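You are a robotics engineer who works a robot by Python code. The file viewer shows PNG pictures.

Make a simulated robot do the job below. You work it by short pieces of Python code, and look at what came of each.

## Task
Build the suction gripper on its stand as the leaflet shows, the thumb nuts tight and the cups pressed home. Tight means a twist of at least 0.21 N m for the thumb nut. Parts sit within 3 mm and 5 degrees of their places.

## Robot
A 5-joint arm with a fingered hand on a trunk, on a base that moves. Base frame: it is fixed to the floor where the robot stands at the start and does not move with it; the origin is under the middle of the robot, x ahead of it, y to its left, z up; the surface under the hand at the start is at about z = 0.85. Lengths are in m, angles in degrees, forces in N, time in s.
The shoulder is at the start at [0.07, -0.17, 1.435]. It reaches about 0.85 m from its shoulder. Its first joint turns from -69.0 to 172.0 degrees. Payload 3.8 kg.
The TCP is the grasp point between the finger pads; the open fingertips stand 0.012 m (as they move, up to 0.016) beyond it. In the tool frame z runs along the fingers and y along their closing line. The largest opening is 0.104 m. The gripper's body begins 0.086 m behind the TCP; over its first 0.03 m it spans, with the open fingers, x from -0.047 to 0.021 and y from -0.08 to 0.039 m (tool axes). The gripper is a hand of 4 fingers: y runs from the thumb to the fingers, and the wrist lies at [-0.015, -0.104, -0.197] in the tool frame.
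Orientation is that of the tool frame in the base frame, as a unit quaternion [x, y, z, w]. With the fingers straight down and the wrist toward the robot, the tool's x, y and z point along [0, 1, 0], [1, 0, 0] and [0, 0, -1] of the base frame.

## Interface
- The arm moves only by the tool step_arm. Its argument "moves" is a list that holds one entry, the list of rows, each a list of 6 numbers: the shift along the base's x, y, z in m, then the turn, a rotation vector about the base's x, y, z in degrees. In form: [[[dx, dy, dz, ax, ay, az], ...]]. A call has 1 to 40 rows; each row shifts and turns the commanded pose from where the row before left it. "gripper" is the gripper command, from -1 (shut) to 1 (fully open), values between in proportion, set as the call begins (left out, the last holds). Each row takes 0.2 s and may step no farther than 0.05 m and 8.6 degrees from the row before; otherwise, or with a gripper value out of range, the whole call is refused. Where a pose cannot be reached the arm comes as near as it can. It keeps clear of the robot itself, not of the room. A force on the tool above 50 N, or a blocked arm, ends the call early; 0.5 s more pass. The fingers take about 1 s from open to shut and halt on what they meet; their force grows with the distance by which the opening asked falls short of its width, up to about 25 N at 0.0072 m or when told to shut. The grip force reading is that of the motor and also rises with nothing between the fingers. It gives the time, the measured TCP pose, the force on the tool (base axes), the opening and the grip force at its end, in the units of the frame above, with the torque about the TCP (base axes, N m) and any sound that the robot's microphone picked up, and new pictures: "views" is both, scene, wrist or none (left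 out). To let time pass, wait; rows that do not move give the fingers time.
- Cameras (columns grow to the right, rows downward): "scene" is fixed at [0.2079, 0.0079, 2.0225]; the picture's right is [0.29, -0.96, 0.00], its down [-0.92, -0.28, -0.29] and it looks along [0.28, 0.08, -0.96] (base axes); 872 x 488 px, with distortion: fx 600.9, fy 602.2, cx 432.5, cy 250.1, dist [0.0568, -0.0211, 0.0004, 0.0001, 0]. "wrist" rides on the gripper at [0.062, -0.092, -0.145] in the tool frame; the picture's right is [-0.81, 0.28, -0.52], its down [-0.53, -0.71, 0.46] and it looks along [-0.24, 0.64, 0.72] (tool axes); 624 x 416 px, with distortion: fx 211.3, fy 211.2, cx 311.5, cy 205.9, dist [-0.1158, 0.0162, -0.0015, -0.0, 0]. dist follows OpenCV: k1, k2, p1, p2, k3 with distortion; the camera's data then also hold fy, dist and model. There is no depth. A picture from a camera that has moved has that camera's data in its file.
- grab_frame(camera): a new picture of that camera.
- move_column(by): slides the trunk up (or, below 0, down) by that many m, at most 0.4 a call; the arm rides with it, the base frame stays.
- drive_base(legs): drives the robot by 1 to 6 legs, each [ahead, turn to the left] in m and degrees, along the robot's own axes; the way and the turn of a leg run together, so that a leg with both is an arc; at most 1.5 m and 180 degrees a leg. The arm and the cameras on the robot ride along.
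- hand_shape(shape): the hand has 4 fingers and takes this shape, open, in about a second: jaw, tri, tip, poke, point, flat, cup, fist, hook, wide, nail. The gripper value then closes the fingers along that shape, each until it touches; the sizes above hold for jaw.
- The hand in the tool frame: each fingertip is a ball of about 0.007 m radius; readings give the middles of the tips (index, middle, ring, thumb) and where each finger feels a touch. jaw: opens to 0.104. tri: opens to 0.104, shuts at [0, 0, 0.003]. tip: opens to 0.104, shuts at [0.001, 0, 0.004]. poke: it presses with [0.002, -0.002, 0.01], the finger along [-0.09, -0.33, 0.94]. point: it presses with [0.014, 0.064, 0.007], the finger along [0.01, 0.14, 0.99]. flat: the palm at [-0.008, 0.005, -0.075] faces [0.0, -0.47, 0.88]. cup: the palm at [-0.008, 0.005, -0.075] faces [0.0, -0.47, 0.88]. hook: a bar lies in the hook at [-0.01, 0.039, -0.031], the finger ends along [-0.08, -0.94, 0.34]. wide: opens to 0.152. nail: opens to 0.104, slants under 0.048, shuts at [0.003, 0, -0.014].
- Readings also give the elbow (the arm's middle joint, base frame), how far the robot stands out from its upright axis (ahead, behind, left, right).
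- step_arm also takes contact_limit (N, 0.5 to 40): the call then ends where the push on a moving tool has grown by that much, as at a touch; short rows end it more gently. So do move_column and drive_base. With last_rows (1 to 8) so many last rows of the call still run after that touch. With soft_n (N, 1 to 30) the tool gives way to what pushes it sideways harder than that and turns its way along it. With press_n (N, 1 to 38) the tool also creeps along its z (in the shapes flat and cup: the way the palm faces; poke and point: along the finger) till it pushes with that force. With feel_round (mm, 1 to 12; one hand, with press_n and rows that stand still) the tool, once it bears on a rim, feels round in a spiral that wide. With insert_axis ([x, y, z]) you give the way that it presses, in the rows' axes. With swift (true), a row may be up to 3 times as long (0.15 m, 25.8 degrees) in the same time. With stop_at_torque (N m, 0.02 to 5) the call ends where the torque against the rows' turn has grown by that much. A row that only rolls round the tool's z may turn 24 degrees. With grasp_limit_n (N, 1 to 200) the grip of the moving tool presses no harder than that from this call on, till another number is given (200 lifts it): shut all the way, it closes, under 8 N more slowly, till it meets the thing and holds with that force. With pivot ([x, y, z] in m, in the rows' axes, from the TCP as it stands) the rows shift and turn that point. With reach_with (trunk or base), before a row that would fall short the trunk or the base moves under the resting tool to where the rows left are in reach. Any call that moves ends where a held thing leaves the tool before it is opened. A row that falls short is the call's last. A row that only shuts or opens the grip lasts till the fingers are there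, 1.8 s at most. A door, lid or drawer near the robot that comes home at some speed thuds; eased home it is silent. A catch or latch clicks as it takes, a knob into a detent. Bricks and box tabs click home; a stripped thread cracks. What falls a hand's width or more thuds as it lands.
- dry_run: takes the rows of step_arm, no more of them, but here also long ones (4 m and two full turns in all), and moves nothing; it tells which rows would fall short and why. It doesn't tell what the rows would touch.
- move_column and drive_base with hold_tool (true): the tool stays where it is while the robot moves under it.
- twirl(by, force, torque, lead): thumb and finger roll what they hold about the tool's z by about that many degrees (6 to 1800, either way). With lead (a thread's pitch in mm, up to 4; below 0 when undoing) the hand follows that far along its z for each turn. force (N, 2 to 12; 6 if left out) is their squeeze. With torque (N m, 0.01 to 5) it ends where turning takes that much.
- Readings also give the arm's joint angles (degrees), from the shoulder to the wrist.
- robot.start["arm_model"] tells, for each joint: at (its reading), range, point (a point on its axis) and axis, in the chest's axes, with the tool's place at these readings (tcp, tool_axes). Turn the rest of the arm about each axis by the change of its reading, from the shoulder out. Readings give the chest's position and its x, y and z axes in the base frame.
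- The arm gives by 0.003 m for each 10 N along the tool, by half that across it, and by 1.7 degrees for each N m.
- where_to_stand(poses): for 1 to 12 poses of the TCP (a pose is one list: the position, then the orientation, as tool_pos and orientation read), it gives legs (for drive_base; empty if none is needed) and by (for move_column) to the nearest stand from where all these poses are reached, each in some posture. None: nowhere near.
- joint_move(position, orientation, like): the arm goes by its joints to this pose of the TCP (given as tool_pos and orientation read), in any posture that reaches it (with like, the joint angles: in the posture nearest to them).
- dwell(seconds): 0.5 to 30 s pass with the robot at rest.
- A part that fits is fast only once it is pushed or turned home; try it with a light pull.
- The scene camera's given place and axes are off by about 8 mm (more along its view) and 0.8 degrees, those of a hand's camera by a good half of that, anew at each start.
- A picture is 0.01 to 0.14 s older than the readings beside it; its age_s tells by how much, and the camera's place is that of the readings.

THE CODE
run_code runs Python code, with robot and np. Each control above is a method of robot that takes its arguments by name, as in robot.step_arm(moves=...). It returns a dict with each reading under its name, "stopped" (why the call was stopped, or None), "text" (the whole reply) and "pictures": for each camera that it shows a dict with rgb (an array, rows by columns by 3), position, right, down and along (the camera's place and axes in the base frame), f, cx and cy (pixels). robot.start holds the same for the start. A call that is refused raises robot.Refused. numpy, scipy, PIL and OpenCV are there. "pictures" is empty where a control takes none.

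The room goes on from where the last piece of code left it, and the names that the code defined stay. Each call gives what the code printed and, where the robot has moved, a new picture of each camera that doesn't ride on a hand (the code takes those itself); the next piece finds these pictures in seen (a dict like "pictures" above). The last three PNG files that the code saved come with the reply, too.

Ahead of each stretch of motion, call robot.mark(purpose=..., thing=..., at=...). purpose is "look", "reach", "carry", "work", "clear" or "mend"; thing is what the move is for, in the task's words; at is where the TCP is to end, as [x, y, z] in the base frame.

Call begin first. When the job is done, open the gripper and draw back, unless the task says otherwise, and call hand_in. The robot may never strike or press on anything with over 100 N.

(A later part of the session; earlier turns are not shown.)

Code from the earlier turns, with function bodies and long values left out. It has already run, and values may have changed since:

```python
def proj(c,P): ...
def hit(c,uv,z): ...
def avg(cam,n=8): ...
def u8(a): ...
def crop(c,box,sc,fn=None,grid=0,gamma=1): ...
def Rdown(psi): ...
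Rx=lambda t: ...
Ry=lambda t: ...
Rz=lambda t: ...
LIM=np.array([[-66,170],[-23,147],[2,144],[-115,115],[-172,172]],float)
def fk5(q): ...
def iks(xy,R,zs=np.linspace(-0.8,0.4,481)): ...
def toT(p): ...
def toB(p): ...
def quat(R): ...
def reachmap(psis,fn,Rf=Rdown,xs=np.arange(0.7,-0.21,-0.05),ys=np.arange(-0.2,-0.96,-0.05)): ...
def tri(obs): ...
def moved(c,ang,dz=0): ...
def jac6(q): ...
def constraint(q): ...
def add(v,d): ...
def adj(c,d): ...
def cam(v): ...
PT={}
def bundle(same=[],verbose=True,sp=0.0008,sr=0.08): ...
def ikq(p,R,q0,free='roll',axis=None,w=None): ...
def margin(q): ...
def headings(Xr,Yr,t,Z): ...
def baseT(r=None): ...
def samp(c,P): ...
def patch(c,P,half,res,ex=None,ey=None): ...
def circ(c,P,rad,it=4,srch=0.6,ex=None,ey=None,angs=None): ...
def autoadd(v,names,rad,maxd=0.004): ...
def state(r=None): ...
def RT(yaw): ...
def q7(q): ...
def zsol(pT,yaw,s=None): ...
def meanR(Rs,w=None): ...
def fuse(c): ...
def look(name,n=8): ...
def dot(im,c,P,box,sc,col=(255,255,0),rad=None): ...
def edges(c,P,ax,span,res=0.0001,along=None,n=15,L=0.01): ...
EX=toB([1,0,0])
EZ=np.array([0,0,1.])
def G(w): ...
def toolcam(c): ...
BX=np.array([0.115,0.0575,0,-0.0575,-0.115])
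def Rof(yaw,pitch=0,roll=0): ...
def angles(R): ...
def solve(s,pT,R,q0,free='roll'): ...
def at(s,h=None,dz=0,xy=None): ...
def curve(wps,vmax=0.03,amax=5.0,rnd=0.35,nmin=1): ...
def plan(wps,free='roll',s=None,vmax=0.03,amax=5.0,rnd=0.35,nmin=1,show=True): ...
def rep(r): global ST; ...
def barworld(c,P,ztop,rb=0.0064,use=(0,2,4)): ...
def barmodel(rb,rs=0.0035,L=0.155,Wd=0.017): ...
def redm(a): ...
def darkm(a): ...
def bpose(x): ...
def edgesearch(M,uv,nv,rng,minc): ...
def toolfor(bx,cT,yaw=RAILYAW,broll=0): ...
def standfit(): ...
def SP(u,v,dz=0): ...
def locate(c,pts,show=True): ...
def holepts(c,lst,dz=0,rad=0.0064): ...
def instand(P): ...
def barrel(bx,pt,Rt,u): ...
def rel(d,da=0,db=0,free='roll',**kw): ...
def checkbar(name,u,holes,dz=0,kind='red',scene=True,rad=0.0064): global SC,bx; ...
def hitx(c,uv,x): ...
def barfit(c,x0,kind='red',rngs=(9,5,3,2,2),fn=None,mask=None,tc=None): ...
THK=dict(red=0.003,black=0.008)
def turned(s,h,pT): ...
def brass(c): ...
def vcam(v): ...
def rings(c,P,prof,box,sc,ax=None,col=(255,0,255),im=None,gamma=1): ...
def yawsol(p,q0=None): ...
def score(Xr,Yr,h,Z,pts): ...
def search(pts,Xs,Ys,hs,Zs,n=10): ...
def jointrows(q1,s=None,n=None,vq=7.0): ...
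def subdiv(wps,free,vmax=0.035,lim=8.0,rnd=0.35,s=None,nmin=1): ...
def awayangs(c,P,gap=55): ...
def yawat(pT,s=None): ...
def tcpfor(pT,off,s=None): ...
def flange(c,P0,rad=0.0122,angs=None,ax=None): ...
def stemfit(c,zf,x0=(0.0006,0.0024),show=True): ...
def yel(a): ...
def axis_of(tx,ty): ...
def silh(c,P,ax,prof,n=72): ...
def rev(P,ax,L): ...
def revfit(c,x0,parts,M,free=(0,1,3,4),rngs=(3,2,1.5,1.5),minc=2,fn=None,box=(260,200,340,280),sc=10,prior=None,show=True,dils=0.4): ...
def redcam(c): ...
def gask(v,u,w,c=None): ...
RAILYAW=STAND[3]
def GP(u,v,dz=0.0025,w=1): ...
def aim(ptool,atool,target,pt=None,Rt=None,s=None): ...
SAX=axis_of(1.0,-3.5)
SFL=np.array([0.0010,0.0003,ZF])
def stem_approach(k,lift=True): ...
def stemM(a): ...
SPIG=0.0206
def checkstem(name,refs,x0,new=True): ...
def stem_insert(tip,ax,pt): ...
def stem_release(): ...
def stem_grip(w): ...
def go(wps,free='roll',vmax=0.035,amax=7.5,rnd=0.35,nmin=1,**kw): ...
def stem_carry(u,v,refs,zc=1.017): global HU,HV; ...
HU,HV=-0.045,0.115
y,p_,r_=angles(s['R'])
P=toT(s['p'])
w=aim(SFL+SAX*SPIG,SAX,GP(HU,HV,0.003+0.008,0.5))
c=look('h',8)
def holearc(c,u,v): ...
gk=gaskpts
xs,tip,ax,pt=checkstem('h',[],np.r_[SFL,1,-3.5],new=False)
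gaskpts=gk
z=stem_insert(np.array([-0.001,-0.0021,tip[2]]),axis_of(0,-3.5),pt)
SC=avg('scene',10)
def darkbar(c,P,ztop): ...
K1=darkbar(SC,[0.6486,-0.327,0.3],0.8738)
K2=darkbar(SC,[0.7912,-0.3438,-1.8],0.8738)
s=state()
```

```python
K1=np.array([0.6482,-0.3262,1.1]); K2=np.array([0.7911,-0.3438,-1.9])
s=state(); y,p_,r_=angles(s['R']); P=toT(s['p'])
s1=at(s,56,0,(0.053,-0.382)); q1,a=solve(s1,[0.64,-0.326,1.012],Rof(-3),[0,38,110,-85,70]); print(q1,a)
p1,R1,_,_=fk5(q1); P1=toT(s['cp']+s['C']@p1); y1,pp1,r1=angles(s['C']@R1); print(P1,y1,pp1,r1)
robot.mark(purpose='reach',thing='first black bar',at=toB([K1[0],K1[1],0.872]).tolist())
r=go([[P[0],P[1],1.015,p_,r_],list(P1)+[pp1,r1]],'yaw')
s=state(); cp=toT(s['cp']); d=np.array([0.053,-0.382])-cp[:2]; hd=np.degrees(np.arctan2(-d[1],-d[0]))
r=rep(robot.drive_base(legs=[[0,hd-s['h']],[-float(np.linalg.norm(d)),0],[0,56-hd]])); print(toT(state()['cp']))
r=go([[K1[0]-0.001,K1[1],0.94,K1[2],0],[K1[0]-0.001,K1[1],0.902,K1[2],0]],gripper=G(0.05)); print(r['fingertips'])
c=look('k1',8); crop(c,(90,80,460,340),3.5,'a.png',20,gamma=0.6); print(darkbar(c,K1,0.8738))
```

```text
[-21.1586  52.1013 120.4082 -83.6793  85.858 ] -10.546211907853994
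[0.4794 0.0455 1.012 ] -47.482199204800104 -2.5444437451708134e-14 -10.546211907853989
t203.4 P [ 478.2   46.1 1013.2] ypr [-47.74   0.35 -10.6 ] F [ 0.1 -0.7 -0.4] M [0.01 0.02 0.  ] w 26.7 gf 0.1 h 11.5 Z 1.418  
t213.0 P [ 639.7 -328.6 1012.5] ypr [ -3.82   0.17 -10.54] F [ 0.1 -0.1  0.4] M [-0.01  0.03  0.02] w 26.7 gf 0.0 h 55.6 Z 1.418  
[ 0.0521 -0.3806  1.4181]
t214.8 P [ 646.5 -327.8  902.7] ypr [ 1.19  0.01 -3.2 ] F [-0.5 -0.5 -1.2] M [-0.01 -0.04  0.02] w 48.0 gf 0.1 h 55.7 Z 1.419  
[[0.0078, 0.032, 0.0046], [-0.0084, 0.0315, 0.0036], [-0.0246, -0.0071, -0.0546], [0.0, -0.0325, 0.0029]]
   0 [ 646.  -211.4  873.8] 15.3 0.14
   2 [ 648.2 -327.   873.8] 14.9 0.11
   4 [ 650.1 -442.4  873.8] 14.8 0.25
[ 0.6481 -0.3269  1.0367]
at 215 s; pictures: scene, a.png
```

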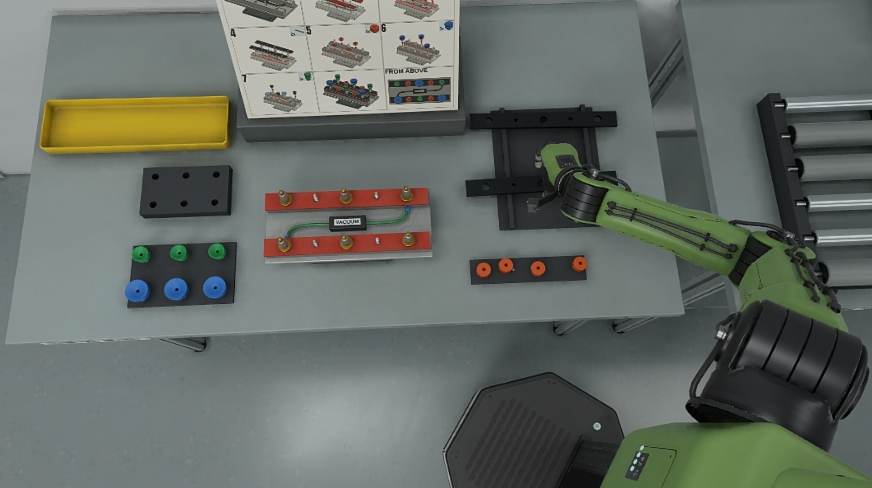

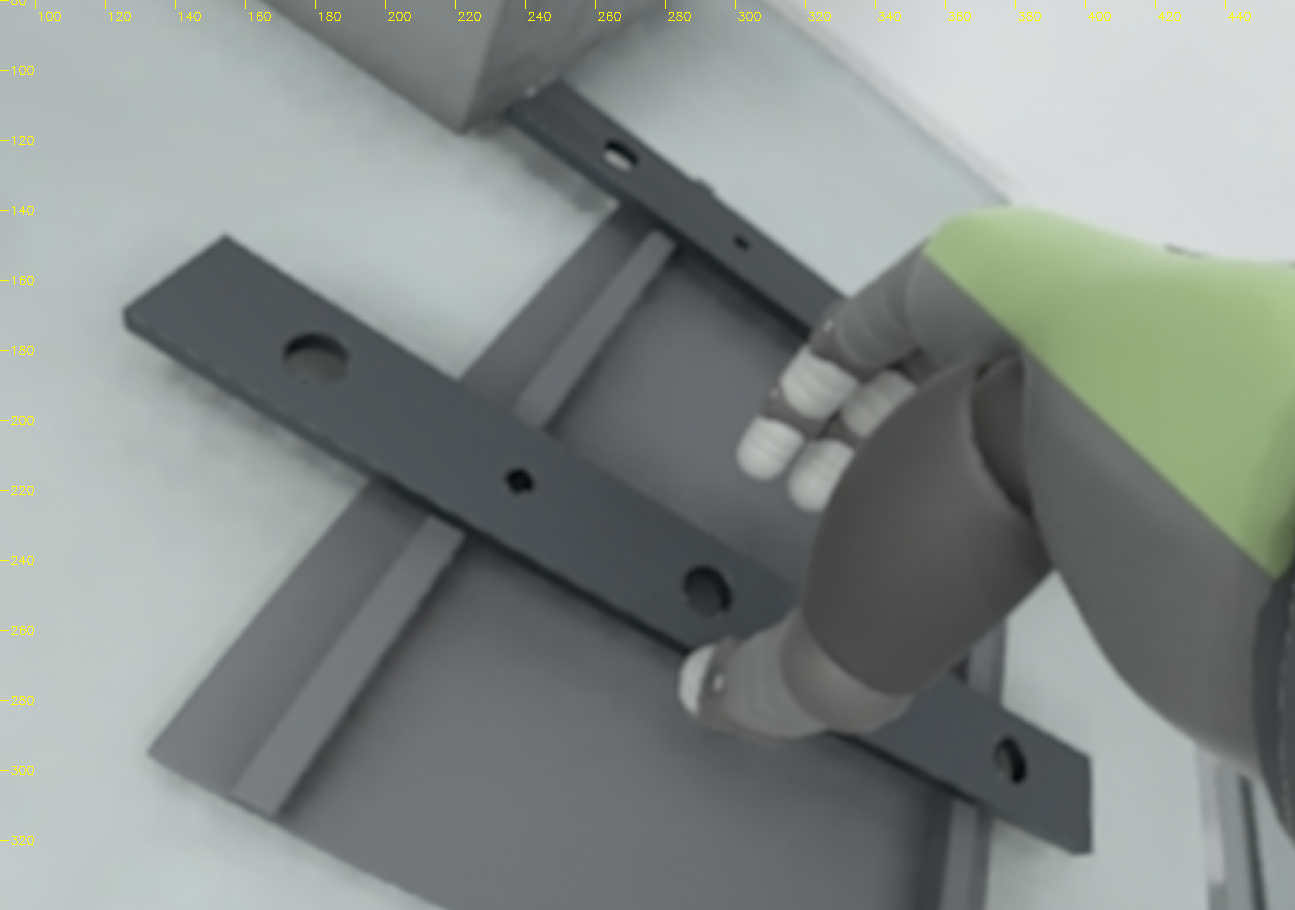

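```python
cc=cam(c); K1=np.array([0.6481,-0.3269,1.04]); ey=toB(Rz(K1[2])@[0,1,0]); ex=toB(Rz(K1[2])@[1,0,0]); C0=toB([K1[0],K1[1],0.8738])
for sy in(0.14,0.1,0.03):
    print(sy,'side',edges(cc,C0+ey*sy-ex*0.017,EZ,0.012,along=ey),'far',edges(cc,C0+ey*sy+ex*0.017,ex,0.004,along=ey))
c2=cam('w20'); print(edges(c2,toB([0.6503,-0.19,0.8738])-ex*0.017,EZ,0.012,along=ey))
print('red side',edges(cam('w22'),toB([0.7255+0.0088-0.002,-0.185,0.8688])-EX*0.017,EZ,0.008,along=toB(Rz(-3.6)@[0,1,0])))
crop(c,(115,140,215,220),10,'a.png',10,gamma=0.5)
```

```text
0.14 side [(np.float64(-6.5), np.float64(2.9)), (np.float64(-0.3), np.float64(0.5))] far [(np.float64(-0.1), np.float64(7.9))]
0.1 side [(np.float64(-6.8), np.float64(1.8)), (np.float64(-0.2), np.float64(0.6))] far [(np.float64(-0.1), np.float64(5.7))]
0.03 side [(np.float64(-7.1), np.float64(0.7)), (np.float64(-0.2), np.float64(1.1))] far [(np.float64(0.3), np.float64(0.9))]
[(np.float64(-6.2), np.float64(3.2)), (np.float64(0.3), np.float64(0.8))]
red side [(np.float64(-3.0), np.float64(2.1)), (np.float64(-0.6), np.float64(1.9))]
at 215 s; pictures: a.png
```

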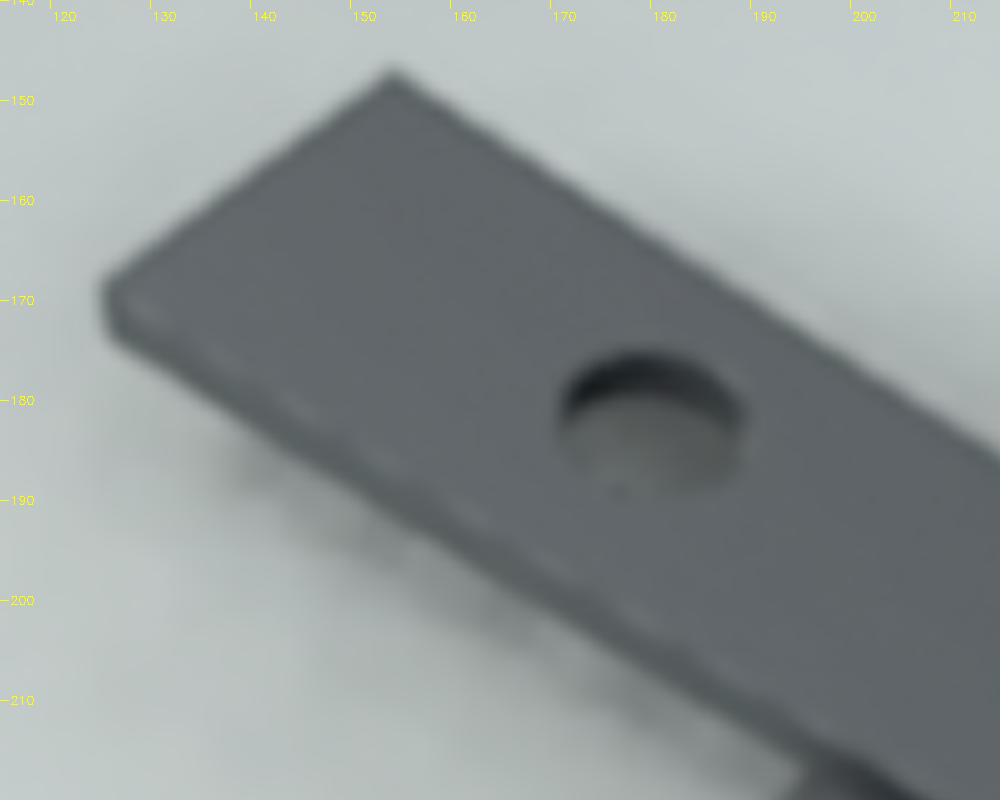

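```python
THK['black']=0.0065
sh=toT(c['tp']-state()['p'])
r=go([list(np.array([0.6484,-0.3269,0.8735])-sh)+[K1[2],0]],contact_limit=3,vmax=0.015); assert not r['stopped']
r=rep(robot.step_arm(moves=[[[0]*6]],gripper=-1,grasp_limit_n=10)); print(r['fingertips'])
HANDPOLY=np.array([(345,130),(624,100),(624,416),(470,416),(445,310),(415,290),(395,255),(385,263),(362,285),(340,290),(318,288),(283,280),(283,258),(292,250),(312,246),(321,250),(322,236),(296,226),(296,200),(322,170)],np.int32)
c=look('k2',8); bx=barfit(c,[0,-0.0005,0,0,0,1.5],'black',fn='a.png',rngs=(5,3,2,2))
```

```text
t216.9 P [ 648.9 -325.8  873. ] ypr [ 1.15  0.11 -1.42] F [-0.6  0.   0.2] M [-0.01 -0.01 -0.01] w 48.0 gf 0.1 h 55.7 Z 1.418  
t218.4 P [ 648.9 -326.6  872.4] ypr [ 1.15  0.11 -1.42] F [ 0.1 -0.3 -0.4] M [ 0.01 -0.   -0.04] w 29.1 gf 9.9 h 55.7 Z 1.418  {'mean force': [0.08, 0.09, -0.09], 'touch': [[9.3, 15.9, 4.5], [-9.4, 16.3, 3.0], None, [0.6, -18.1, 2.9]]}
[[0.009, 0.021, 0.004], [-0.0089, 0.0215, 0.0035], [-0.0253, -0.0069, -0.0593], [0.0007, -0.0229, 0.0028]]
bar in tool mm [ 0.09 -0.77 -0.76] pitch -0.17 yaw 0.02 roll 0.9 dil 0.05 n 101 med 0.08
at 218 s; pictures: scene, a.png
```

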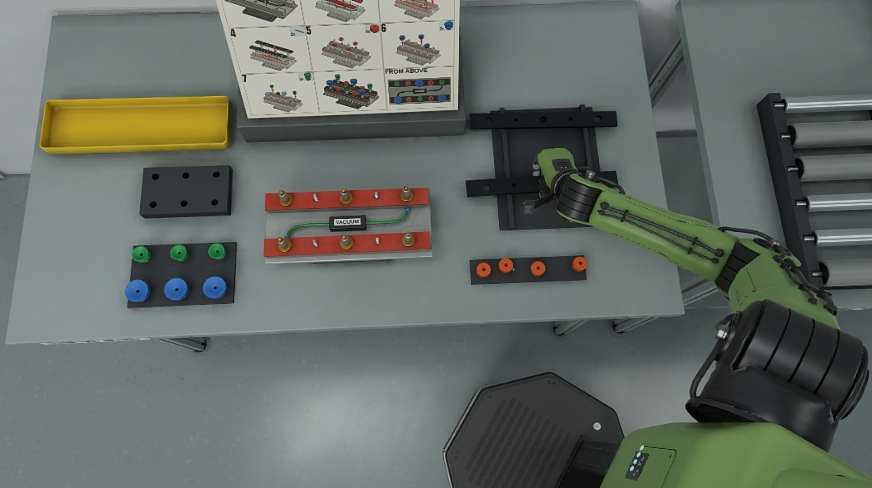

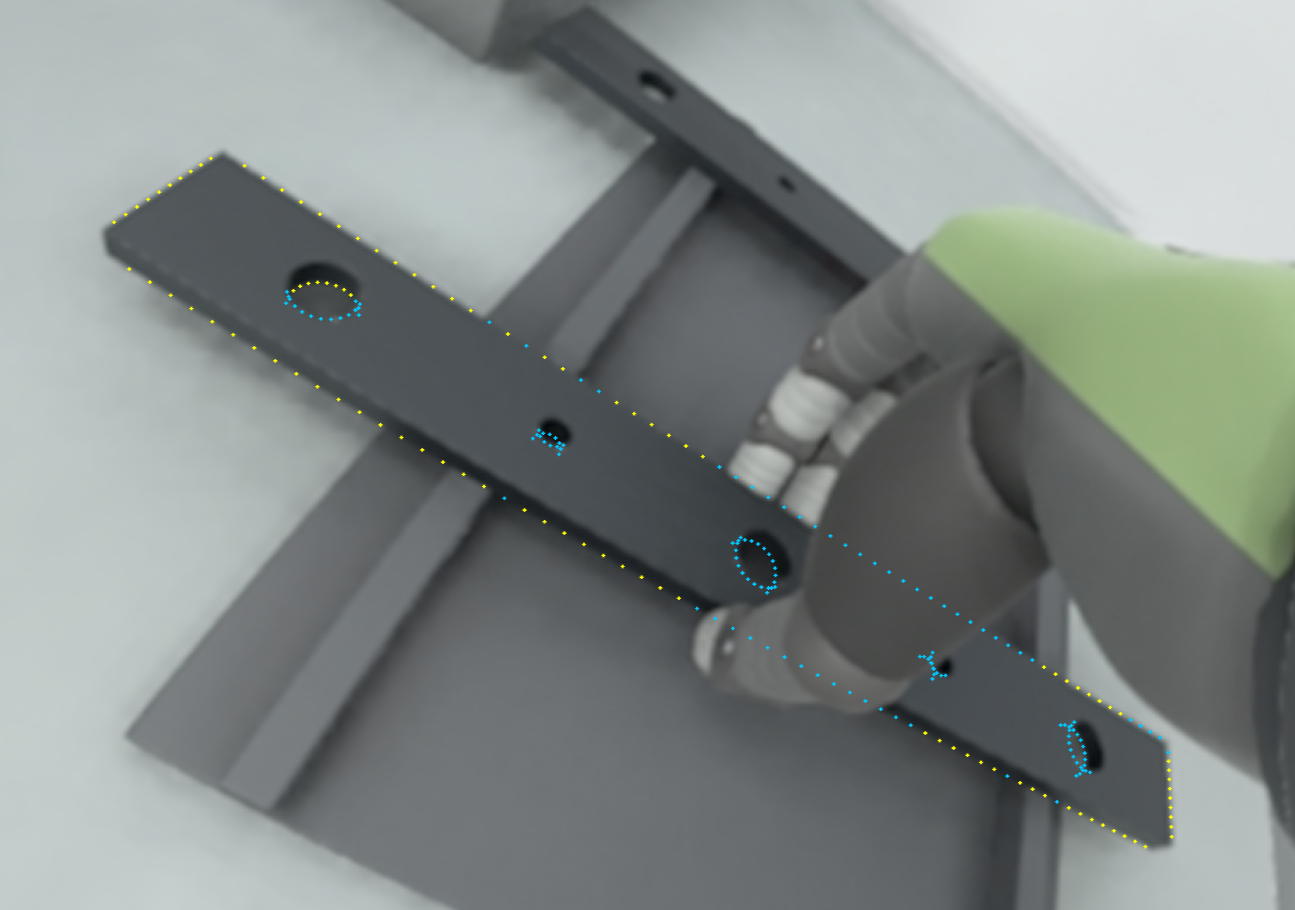

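```python
import inspect, types
names=[k for k,v in globals().items() if isinstance(v,types.FunctionType)]
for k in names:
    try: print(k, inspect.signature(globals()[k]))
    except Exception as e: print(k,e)
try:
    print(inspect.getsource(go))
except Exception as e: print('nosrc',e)
print(state())
```

```text
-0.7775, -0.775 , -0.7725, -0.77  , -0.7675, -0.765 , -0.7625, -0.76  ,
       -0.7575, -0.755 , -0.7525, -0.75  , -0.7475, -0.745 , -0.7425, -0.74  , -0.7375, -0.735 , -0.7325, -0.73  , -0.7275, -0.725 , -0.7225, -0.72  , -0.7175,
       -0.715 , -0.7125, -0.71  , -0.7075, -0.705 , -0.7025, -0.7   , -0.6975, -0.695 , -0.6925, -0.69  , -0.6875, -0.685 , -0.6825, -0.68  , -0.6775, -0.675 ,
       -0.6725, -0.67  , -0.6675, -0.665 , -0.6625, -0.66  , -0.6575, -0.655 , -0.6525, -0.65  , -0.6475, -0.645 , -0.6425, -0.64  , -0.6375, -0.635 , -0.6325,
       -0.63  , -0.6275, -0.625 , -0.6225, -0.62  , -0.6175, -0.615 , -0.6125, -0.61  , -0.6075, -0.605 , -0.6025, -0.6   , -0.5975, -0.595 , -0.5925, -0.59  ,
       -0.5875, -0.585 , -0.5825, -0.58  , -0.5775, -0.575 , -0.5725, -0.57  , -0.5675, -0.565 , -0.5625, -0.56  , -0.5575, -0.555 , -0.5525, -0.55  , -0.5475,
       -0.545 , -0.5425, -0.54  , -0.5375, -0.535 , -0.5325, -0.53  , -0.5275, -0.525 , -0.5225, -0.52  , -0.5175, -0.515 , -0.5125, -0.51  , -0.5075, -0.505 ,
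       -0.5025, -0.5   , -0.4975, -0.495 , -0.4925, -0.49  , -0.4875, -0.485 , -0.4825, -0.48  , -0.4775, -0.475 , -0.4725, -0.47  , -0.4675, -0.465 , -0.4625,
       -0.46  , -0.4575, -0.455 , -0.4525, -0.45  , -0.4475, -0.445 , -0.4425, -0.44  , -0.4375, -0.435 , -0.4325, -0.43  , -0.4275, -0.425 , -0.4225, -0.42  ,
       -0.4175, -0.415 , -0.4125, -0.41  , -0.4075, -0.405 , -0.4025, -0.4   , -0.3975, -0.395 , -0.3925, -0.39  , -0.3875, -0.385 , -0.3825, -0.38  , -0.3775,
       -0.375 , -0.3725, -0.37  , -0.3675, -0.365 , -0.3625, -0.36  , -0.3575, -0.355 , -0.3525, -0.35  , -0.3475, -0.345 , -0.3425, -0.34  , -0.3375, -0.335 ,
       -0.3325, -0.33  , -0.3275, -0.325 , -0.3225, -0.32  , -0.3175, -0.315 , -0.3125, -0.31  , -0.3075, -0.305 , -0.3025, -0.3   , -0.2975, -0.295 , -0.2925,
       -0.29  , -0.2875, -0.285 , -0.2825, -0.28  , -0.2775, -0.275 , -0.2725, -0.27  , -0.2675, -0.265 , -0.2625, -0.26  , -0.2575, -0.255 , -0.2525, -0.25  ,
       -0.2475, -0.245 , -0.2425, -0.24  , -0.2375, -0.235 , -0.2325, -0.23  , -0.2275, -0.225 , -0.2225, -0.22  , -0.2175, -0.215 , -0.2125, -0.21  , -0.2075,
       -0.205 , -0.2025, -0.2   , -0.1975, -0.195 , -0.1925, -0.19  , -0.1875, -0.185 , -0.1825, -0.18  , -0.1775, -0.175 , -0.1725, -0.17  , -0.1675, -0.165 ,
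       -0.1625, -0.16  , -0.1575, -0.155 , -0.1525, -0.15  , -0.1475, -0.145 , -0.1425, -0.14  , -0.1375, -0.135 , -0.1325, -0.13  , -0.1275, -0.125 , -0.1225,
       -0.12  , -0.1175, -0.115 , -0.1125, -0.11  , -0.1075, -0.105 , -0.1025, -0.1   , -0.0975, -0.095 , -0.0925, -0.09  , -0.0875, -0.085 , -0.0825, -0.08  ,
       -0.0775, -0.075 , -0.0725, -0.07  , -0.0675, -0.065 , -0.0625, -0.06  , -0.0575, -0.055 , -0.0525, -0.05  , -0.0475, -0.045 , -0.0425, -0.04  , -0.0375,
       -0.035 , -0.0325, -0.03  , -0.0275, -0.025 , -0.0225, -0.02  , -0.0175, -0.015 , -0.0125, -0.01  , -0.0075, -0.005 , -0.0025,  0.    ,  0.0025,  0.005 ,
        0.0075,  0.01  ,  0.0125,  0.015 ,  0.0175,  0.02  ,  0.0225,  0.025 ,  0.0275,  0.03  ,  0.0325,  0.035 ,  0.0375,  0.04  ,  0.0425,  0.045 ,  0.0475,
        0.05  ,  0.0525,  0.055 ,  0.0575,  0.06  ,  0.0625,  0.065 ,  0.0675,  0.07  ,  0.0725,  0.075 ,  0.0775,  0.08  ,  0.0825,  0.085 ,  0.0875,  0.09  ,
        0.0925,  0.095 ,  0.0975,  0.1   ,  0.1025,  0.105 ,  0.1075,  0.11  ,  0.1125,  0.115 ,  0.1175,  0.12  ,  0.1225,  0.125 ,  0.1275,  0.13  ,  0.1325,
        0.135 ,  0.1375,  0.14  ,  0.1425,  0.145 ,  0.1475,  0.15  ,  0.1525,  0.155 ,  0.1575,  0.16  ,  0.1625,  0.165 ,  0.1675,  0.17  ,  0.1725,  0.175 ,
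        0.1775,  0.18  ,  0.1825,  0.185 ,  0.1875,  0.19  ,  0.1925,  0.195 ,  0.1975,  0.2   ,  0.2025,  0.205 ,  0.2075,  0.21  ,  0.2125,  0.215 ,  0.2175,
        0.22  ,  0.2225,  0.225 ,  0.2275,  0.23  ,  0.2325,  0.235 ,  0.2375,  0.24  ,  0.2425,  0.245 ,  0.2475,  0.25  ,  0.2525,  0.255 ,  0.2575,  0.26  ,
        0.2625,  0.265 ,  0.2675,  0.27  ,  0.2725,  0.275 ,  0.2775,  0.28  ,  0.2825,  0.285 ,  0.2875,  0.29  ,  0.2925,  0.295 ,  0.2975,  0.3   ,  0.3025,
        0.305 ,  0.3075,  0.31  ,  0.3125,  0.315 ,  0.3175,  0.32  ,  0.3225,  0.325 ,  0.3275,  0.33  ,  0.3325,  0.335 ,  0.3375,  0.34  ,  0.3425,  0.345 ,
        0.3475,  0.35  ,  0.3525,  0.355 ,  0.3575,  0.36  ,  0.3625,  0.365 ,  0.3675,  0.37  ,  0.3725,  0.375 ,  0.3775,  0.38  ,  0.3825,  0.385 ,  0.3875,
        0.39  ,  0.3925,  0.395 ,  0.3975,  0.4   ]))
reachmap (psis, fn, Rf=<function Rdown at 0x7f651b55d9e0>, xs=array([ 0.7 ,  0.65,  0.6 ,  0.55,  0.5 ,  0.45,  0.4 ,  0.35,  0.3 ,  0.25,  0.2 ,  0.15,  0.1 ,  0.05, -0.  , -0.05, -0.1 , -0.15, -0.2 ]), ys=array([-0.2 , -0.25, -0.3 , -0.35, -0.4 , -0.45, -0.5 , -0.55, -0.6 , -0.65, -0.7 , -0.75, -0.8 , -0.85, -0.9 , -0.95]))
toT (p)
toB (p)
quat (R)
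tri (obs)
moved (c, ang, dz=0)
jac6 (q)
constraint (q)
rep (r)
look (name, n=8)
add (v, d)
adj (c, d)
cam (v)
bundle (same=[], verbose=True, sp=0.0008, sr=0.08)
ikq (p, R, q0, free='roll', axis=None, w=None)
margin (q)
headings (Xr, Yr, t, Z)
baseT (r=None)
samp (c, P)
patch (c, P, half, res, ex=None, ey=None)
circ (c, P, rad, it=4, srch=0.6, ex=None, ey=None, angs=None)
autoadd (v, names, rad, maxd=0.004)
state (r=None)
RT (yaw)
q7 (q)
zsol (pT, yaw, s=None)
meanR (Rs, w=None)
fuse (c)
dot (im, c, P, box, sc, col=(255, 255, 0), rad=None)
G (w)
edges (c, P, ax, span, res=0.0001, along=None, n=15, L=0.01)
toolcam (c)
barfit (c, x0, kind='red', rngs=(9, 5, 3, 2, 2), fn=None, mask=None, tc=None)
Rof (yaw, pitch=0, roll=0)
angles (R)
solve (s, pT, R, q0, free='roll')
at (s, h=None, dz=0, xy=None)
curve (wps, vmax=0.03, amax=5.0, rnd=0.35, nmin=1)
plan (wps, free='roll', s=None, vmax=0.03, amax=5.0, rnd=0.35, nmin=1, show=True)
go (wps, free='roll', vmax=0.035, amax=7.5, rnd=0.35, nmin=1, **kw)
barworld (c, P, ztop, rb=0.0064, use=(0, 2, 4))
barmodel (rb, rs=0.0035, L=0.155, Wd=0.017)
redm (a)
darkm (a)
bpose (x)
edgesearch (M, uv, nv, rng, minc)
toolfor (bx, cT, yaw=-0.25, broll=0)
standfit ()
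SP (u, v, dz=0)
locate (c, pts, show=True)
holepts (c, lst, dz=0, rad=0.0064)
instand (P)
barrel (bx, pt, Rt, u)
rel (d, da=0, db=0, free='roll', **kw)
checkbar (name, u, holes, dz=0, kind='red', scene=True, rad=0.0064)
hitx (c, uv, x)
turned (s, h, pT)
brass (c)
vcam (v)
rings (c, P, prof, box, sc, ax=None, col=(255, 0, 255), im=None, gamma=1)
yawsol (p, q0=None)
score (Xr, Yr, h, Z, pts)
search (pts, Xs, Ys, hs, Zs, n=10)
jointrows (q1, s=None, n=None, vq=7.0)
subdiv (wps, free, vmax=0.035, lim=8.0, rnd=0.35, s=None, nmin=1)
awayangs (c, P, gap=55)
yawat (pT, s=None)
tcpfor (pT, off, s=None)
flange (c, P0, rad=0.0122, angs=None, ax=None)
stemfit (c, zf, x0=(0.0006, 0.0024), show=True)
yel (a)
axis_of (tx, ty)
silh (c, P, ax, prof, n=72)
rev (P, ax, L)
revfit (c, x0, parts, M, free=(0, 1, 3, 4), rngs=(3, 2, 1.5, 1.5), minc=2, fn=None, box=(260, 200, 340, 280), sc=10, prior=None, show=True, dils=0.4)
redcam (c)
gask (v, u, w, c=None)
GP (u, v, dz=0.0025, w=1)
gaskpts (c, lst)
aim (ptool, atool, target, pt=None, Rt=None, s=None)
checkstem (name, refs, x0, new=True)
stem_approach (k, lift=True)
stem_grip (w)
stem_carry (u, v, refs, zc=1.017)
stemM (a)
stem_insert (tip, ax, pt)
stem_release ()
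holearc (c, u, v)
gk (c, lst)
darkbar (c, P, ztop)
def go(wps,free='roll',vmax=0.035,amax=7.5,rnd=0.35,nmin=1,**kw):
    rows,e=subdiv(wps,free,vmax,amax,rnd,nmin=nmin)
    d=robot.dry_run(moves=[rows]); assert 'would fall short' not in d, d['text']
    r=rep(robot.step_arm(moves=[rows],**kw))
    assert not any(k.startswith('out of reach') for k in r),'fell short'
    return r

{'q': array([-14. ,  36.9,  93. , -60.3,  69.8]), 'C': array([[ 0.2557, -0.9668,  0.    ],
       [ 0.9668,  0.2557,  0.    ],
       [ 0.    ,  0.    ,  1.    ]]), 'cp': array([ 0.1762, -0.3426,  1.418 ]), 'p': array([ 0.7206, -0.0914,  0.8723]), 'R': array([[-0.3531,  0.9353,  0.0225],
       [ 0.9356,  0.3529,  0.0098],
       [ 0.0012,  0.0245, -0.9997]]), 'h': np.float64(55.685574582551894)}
at 218 s; pictures: none, as the robot has not moved
```

```python
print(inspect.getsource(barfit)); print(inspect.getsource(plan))
print({k:v for k,v in robot.start.items() if k not in('pictures','text','arm_model')})
print(LIM, BX, bx, RAILYAW)
s=state()
P0=toT(s['p']); print(P0, angles(s['R']))
plan([[P0[0],P0[1],P0[2]+0.025,1.15,0.1]])
for h in (86,88,90):
    s2=at(s,h=h); tp,a=toolfor(bx,SP(0.045,0,0.0595)); q,d=solve(s2,tp,Rof(*a),s['q']); print(h,tp.round(4),np.round(a,2),q.round(1),round(d,2))
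```

```text
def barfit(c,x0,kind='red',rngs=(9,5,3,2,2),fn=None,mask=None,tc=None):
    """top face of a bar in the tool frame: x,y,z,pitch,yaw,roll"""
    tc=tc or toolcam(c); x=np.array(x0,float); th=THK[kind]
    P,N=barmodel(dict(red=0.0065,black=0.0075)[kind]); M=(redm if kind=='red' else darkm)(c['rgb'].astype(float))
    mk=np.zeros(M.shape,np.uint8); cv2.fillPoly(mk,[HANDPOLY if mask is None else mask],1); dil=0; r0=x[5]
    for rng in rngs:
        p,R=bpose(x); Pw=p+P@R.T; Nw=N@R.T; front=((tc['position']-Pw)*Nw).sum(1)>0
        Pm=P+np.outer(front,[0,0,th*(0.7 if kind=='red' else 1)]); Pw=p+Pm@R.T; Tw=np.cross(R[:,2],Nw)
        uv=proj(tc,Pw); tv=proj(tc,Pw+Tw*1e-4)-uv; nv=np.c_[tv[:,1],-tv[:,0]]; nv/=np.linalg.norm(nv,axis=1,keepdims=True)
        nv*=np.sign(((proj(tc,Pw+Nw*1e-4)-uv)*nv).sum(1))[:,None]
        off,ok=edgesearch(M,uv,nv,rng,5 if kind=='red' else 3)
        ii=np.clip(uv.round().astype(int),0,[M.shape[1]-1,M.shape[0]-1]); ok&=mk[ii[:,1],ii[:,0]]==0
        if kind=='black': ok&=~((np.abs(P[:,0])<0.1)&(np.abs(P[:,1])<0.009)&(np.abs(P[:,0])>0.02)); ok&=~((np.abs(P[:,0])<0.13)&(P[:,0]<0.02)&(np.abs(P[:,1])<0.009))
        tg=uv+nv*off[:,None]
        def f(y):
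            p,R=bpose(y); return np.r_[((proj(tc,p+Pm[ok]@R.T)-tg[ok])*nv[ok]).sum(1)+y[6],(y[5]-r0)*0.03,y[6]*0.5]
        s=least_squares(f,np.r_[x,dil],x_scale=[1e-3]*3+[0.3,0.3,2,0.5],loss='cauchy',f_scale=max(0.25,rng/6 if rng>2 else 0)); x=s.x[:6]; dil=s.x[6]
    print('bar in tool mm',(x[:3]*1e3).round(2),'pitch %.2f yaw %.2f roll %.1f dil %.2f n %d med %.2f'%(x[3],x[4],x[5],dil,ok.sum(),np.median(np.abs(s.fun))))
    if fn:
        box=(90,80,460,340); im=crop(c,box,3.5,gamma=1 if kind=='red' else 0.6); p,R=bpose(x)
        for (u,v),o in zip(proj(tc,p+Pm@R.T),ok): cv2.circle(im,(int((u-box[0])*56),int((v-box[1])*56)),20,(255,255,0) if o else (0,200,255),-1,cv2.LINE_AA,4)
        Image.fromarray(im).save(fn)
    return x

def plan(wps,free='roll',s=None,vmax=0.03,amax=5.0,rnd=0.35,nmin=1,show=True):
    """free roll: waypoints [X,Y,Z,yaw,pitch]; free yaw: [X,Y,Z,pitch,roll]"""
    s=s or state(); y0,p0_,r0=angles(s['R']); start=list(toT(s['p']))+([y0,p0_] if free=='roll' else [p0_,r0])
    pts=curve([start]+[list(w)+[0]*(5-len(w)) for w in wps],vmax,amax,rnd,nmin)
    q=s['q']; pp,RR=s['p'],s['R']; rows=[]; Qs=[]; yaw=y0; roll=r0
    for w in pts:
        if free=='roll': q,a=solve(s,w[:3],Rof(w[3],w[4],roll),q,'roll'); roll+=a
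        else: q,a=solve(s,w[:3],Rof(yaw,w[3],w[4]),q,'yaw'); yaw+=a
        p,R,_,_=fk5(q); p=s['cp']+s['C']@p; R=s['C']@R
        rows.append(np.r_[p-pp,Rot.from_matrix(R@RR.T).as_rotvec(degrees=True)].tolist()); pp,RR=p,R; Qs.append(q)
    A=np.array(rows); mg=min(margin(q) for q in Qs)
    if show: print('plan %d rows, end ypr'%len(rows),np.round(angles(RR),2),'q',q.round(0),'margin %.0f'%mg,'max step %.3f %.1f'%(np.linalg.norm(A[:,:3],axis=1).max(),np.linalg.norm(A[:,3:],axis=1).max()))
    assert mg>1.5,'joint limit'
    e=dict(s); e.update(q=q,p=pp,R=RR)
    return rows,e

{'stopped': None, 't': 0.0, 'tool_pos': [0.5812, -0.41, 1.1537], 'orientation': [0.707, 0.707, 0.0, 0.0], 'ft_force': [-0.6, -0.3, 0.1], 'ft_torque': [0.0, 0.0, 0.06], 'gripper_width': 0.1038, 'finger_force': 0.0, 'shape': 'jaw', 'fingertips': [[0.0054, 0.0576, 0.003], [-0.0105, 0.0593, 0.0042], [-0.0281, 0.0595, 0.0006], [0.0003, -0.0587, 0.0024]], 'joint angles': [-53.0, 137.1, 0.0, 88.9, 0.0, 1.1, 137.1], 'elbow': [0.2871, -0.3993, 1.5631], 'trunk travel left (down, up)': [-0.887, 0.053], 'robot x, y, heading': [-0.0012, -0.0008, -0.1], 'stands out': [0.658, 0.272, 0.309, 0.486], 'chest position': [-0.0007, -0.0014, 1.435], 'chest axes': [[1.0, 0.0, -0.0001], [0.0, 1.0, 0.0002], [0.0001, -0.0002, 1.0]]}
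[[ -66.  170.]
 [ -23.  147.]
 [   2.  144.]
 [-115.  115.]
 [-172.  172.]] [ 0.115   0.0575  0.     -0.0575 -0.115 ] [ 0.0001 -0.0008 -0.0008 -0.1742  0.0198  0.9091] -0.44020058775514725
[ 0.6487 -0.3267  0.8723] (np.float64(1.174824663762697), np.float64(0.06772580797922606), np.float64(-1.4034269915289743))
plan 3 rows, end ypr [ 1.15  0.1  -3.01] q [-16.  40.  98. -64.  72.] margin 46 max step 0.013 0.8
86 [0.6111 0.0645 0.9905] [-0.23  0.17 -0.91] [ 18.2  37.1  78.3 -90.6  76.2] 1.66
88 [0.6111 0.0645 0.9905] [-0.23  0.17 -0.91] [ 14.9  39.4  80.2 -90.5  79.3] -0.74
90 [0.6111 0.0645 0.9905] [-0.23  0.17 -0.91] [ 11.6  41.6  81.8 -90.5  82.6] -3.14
at 218 s; pictures: none, as the robot has not moved
```

```python
robot.mark(purpose='carry',thing='black bar',at=toB(SP(0.045,0,0.0145)).tolist())
r=rel([-3,0,22],nmin=4)
c=look('b1up',8); bx=barfit(c,bx,'black',fn='a.png')
```

```text
t219.6 P [ 645.9 -326.9  895.2] ypr [ 0.85 -0.18 -2.52] F [ 0.3 -0.4 -2.5] M [ 0.03 -0.04  0.03] w 29.0 gf 9.8 h 55.7 Z 1.419  {'touch': [[9.3, 16.0, 4.0], [-8.8, 16.1, 4.8], None, [0.0, -18.0, 2.7]]}
bar in tool mm [-0.18 -1.06 -0.8 ] pitch 0.05 yaw -0.19 roll 0.5 dil -0.11 n 119 med 0.09
at 220 s; pictures: scene, a.png
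```

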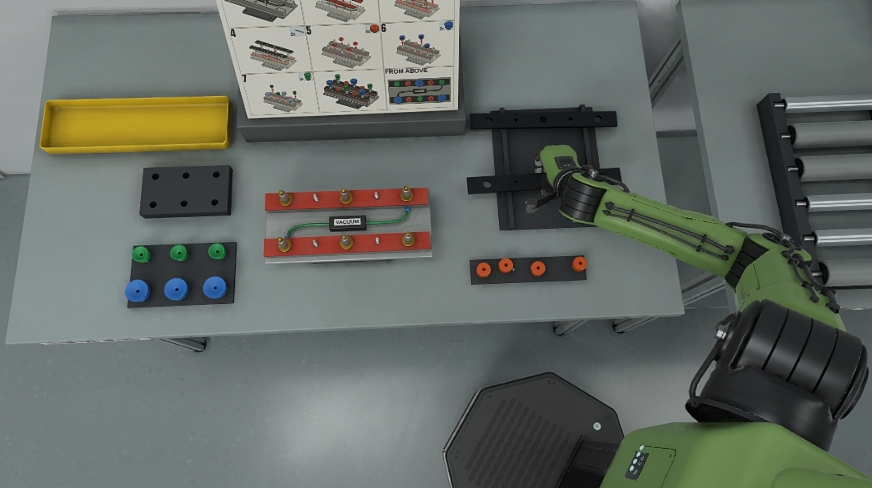

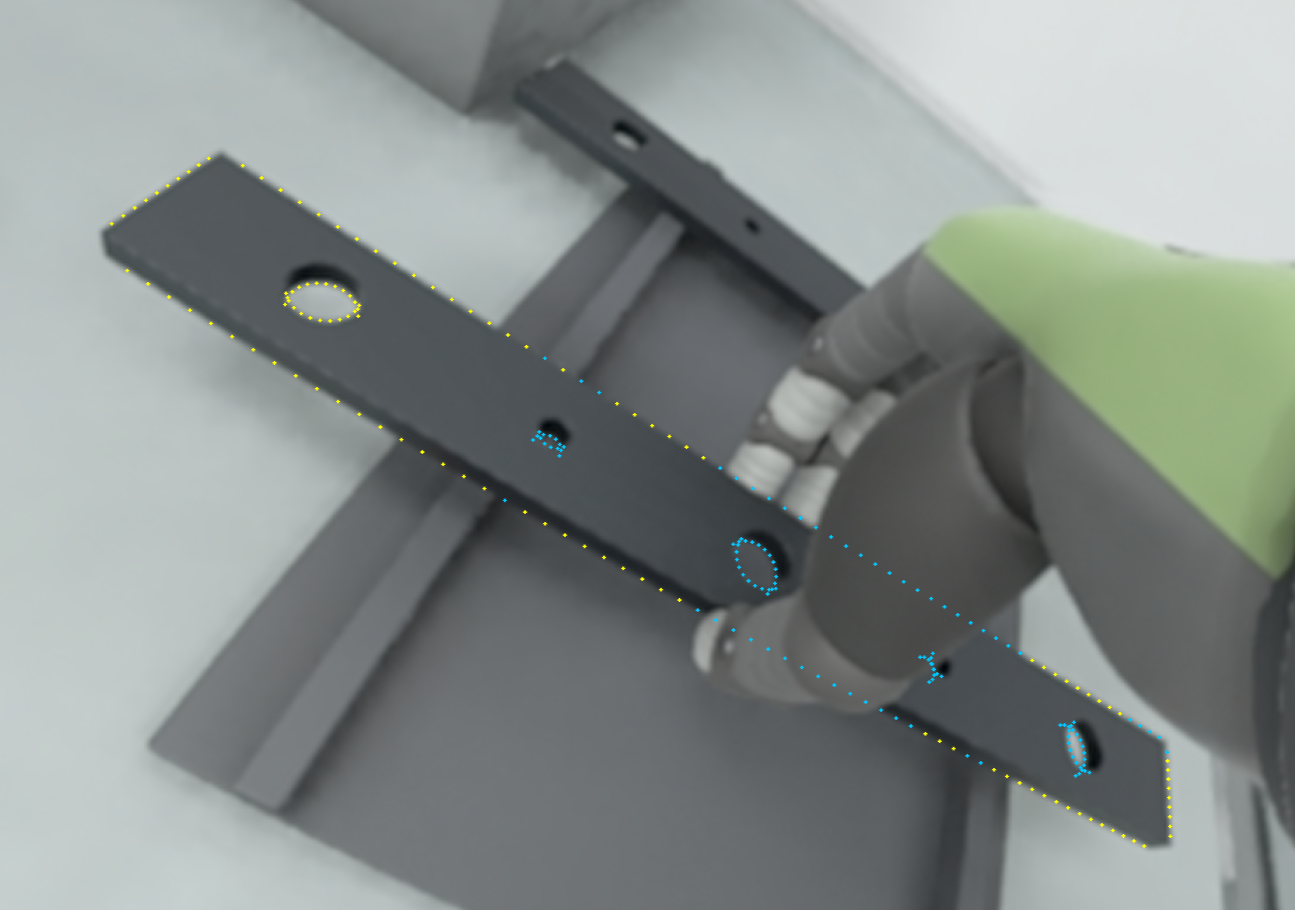

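```python
s=state()
for P,y in [((0.63,-0.32,1.01),-12),((0.66,-0.32,1.01),-16),((0.68,-0.32,1.01),-20),((0.70,-0.315,1.01),-22),((0.70,-0.315,1.01),-26)]:
    rows,e=plan([list(P)+[y,0]])
    e2=at(e,h=88); print('   after turn',toT(e2['p']).round(3),np.round(angles(e2['R']),1))
```

```text
plan 6 rows, end ypr [-12.     0.    -6.97] q [-14.  45. 119. -94.  84.] margin 21 max step 0.026 3.1
   after turn [ 0.508 -0.02   1.01 ] [20.3  0.  -7. ]
plan 6 rows, end ypr [-16.     0.    -7.62] q [ -9.  45. 113. -94.  84.] margin 21 max step 0.026 4.0
   after turn [ 0.533 -0.004  1.01 ] [16.3  0.  -7.6]
plan 7 rows, end ypr [-20.     0.    -7.41] q [ -5.  44. 108. -95.  83.] margin 20 max step 0.022 4.0
   after turn [0.55  0.006 1.01 ] [12.3  0.  -7.4]
plan 7 rows, end ypr [-22.    -0.    -6.92] q [ -1.  43. 103. -94.  82.] margin 21 max step 0.024 4.3
   after turn [0.564 0.021 1.01 ] [10.3 -0.  -6.9]
plan 8 rows, end ypr [-26.    -0.    -5.75] q [  1.  42. 102. -97.  83.] margin 18 max step 0.020 4.2
   after turn [0.564 0.021 1.01 ] [ 6.3  0.  -5.8]
at 220 s; pictures: none, as the robot has not moved
```

```python
r=go([[0.70,-0.315,1.01,-22,0]],vmax=0.03,amax=5)
r=rep(robot.drive_base(legs=[[0,87.8-state()['h']]]))
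assert not r['stopped']
tp,a=toolfor(bx,SP(0.045,0,0.0615))
print(tp,a)
r=go([[tp[0]-0.008,tp[1]-0.008,1.005,a[0]+1,a[1]],list(tp)+[a[0],a[1]]],vmax=0.025,amax=4)
c=look('b1h',8); bx=barfit(c,bx,'black',fn='a.png'); SC=avg('scene',8); crop(SC,(250,150,460,280),6,'b.png')
```

```text
t222.0 P [ 700.2 -314.  1011.2] ypr [-21.81   0.05  -6.81] F [ 0.3  0.1 -2.4] M [-0.    0.02 -0.02] w 28.9 gf 10.0 h 55.7 Z 1.418  {'touch': [[8.3, 16.5, 4.8], [-9.3, 16.2, 4.1], None, [-0.7, -18.4, 3.2]]}
t224.1 P [ 563.6   21.6 1011.1] ypr [10.57  0.04 -6.88] F [-0.4  0.  -0.9] M [-0.03  0.04  0.01] w 28.9 gf 10.4 h 88.0 Z 1.419  {'touch': [[9.2, 15.9, 4.3], [-8.5, 15.6, 3.7], None, [-0.1, -18.2, 2.8]]}
[0.6114 0.0648 0.9925] (np.float64(-0.44184803617513513), np.float64(-0.04550991133783083), np.float64(-0.5273596089854179))
t225.9 P [610.2  66.3 992.5] ypr [-0.4  -0.19 -1.49] F [ 0.4 -0.  -1.8] M [0.01 0.03 0.02] w 28.9 gf 9.9 h 88.0 Z 1.419  {'touch': [[8.8, 16.3, 3.5], [-9.6, 15.5, 3.8], None, [0.4, -18.3, 2.5]]}
bar in tool mm [ 2.4  -2.52 -3.15] pitch 0.05 yaw -0.33 roll 1.6 dil -0.31 n 110 med 0.07
at 226 s; pictures: scene, a.png, b.png
```

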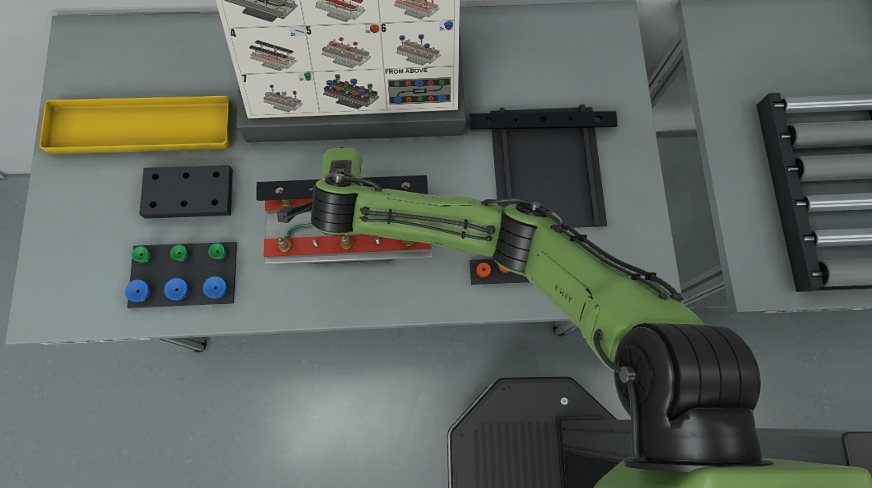

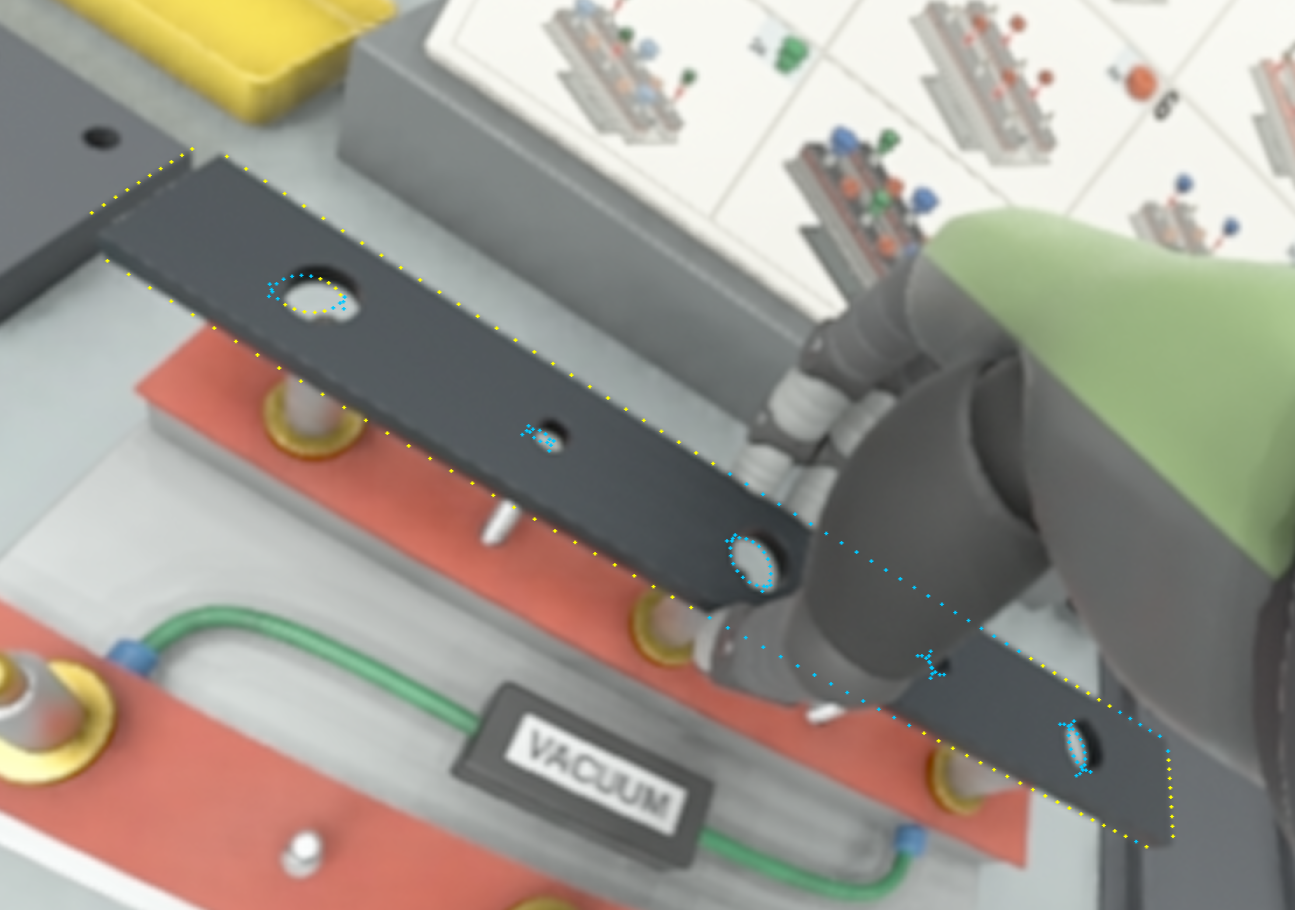

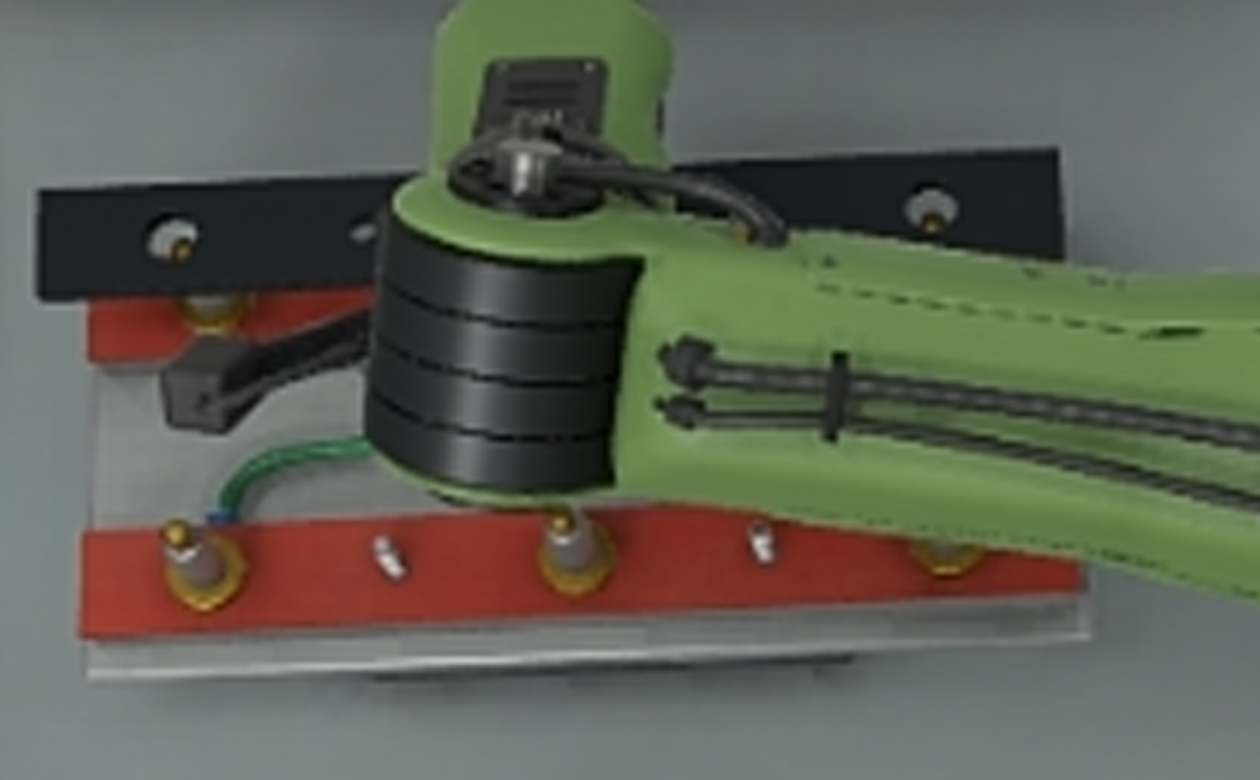

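```python
bx=np.array([-0.18e-3,-1.06e-3,-0.8e-3,0.05,-0.19,0.5])
bx=barfit(c,bx,'black',rngs=(2,1.5,1.5),fn='a.png')
def flpts(c,lst,dz=0.006):
    out=[]
    for u,v in lst:
        P,r_,e=flange(c,SP(u,v,dz)); print('flange',u,v,((instand(toB(P))-[u,v,dz])*1e3).round(2),round(r_*2e3,1),round(e,2))
        if e<0.35: out.append((SP(u,v,dz),proj(cam(c),toB(P))))
    return out
fp=flpts(c,[(0.045,0.115),(0.045,0),(0.045,-0.115),(-0.045,0.115)])
barrel(bx,c['tp'],c['tR'],0.045)
cs=cam(SC); p,R=bpose(bx)
for i in(0,4):
    Pw=c['tp']+c['tR']@(p+R[:,0]*BX[i])
    P,r_,e=circ(cs,Pw-[0,0,0.003],0.007,srch=0.4); print('scene hole',i,((instand(P)-[0.045,BX[i],0])*1e3).round(2),round(r_*2e3,1),round(e,2))
```

```text
bar in tool mm [ 0.04 -1.12 -0.8 ] pitch -0.22 yaw -0.17 roll 0.1 dil -0.19 n 112 med 0.08
flange 0.045 0.115 [3.69 0.08 0.  ] 20.2 0.64
flange 0.045 0 [0.87 0.56 0.  ] 21.3 1.05
flange 0.045 -0.115 [ 1.84 -1.83  0.  ] 17.5 0.28
flange -0.045 0.115 [-1.22  1.24  0.  ] 23.4 0.07
   hole 0 [-1.81  1.38 60.71]
   hole 1 [-1.57  1.39 61.11]
   hole 2 [-1.33  1.39 61.52]
   hole 3 [-1.09  1.39 61.93]
   hole 4 [-0.86  1.39 62.34]
scene hole 0 [-0.43 -0.07 57.71] 12.8 0.31
scene hole 4 [-0.46  0.38 59.34] 14.0 0.23
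at 226 s; pictures: a.png
```

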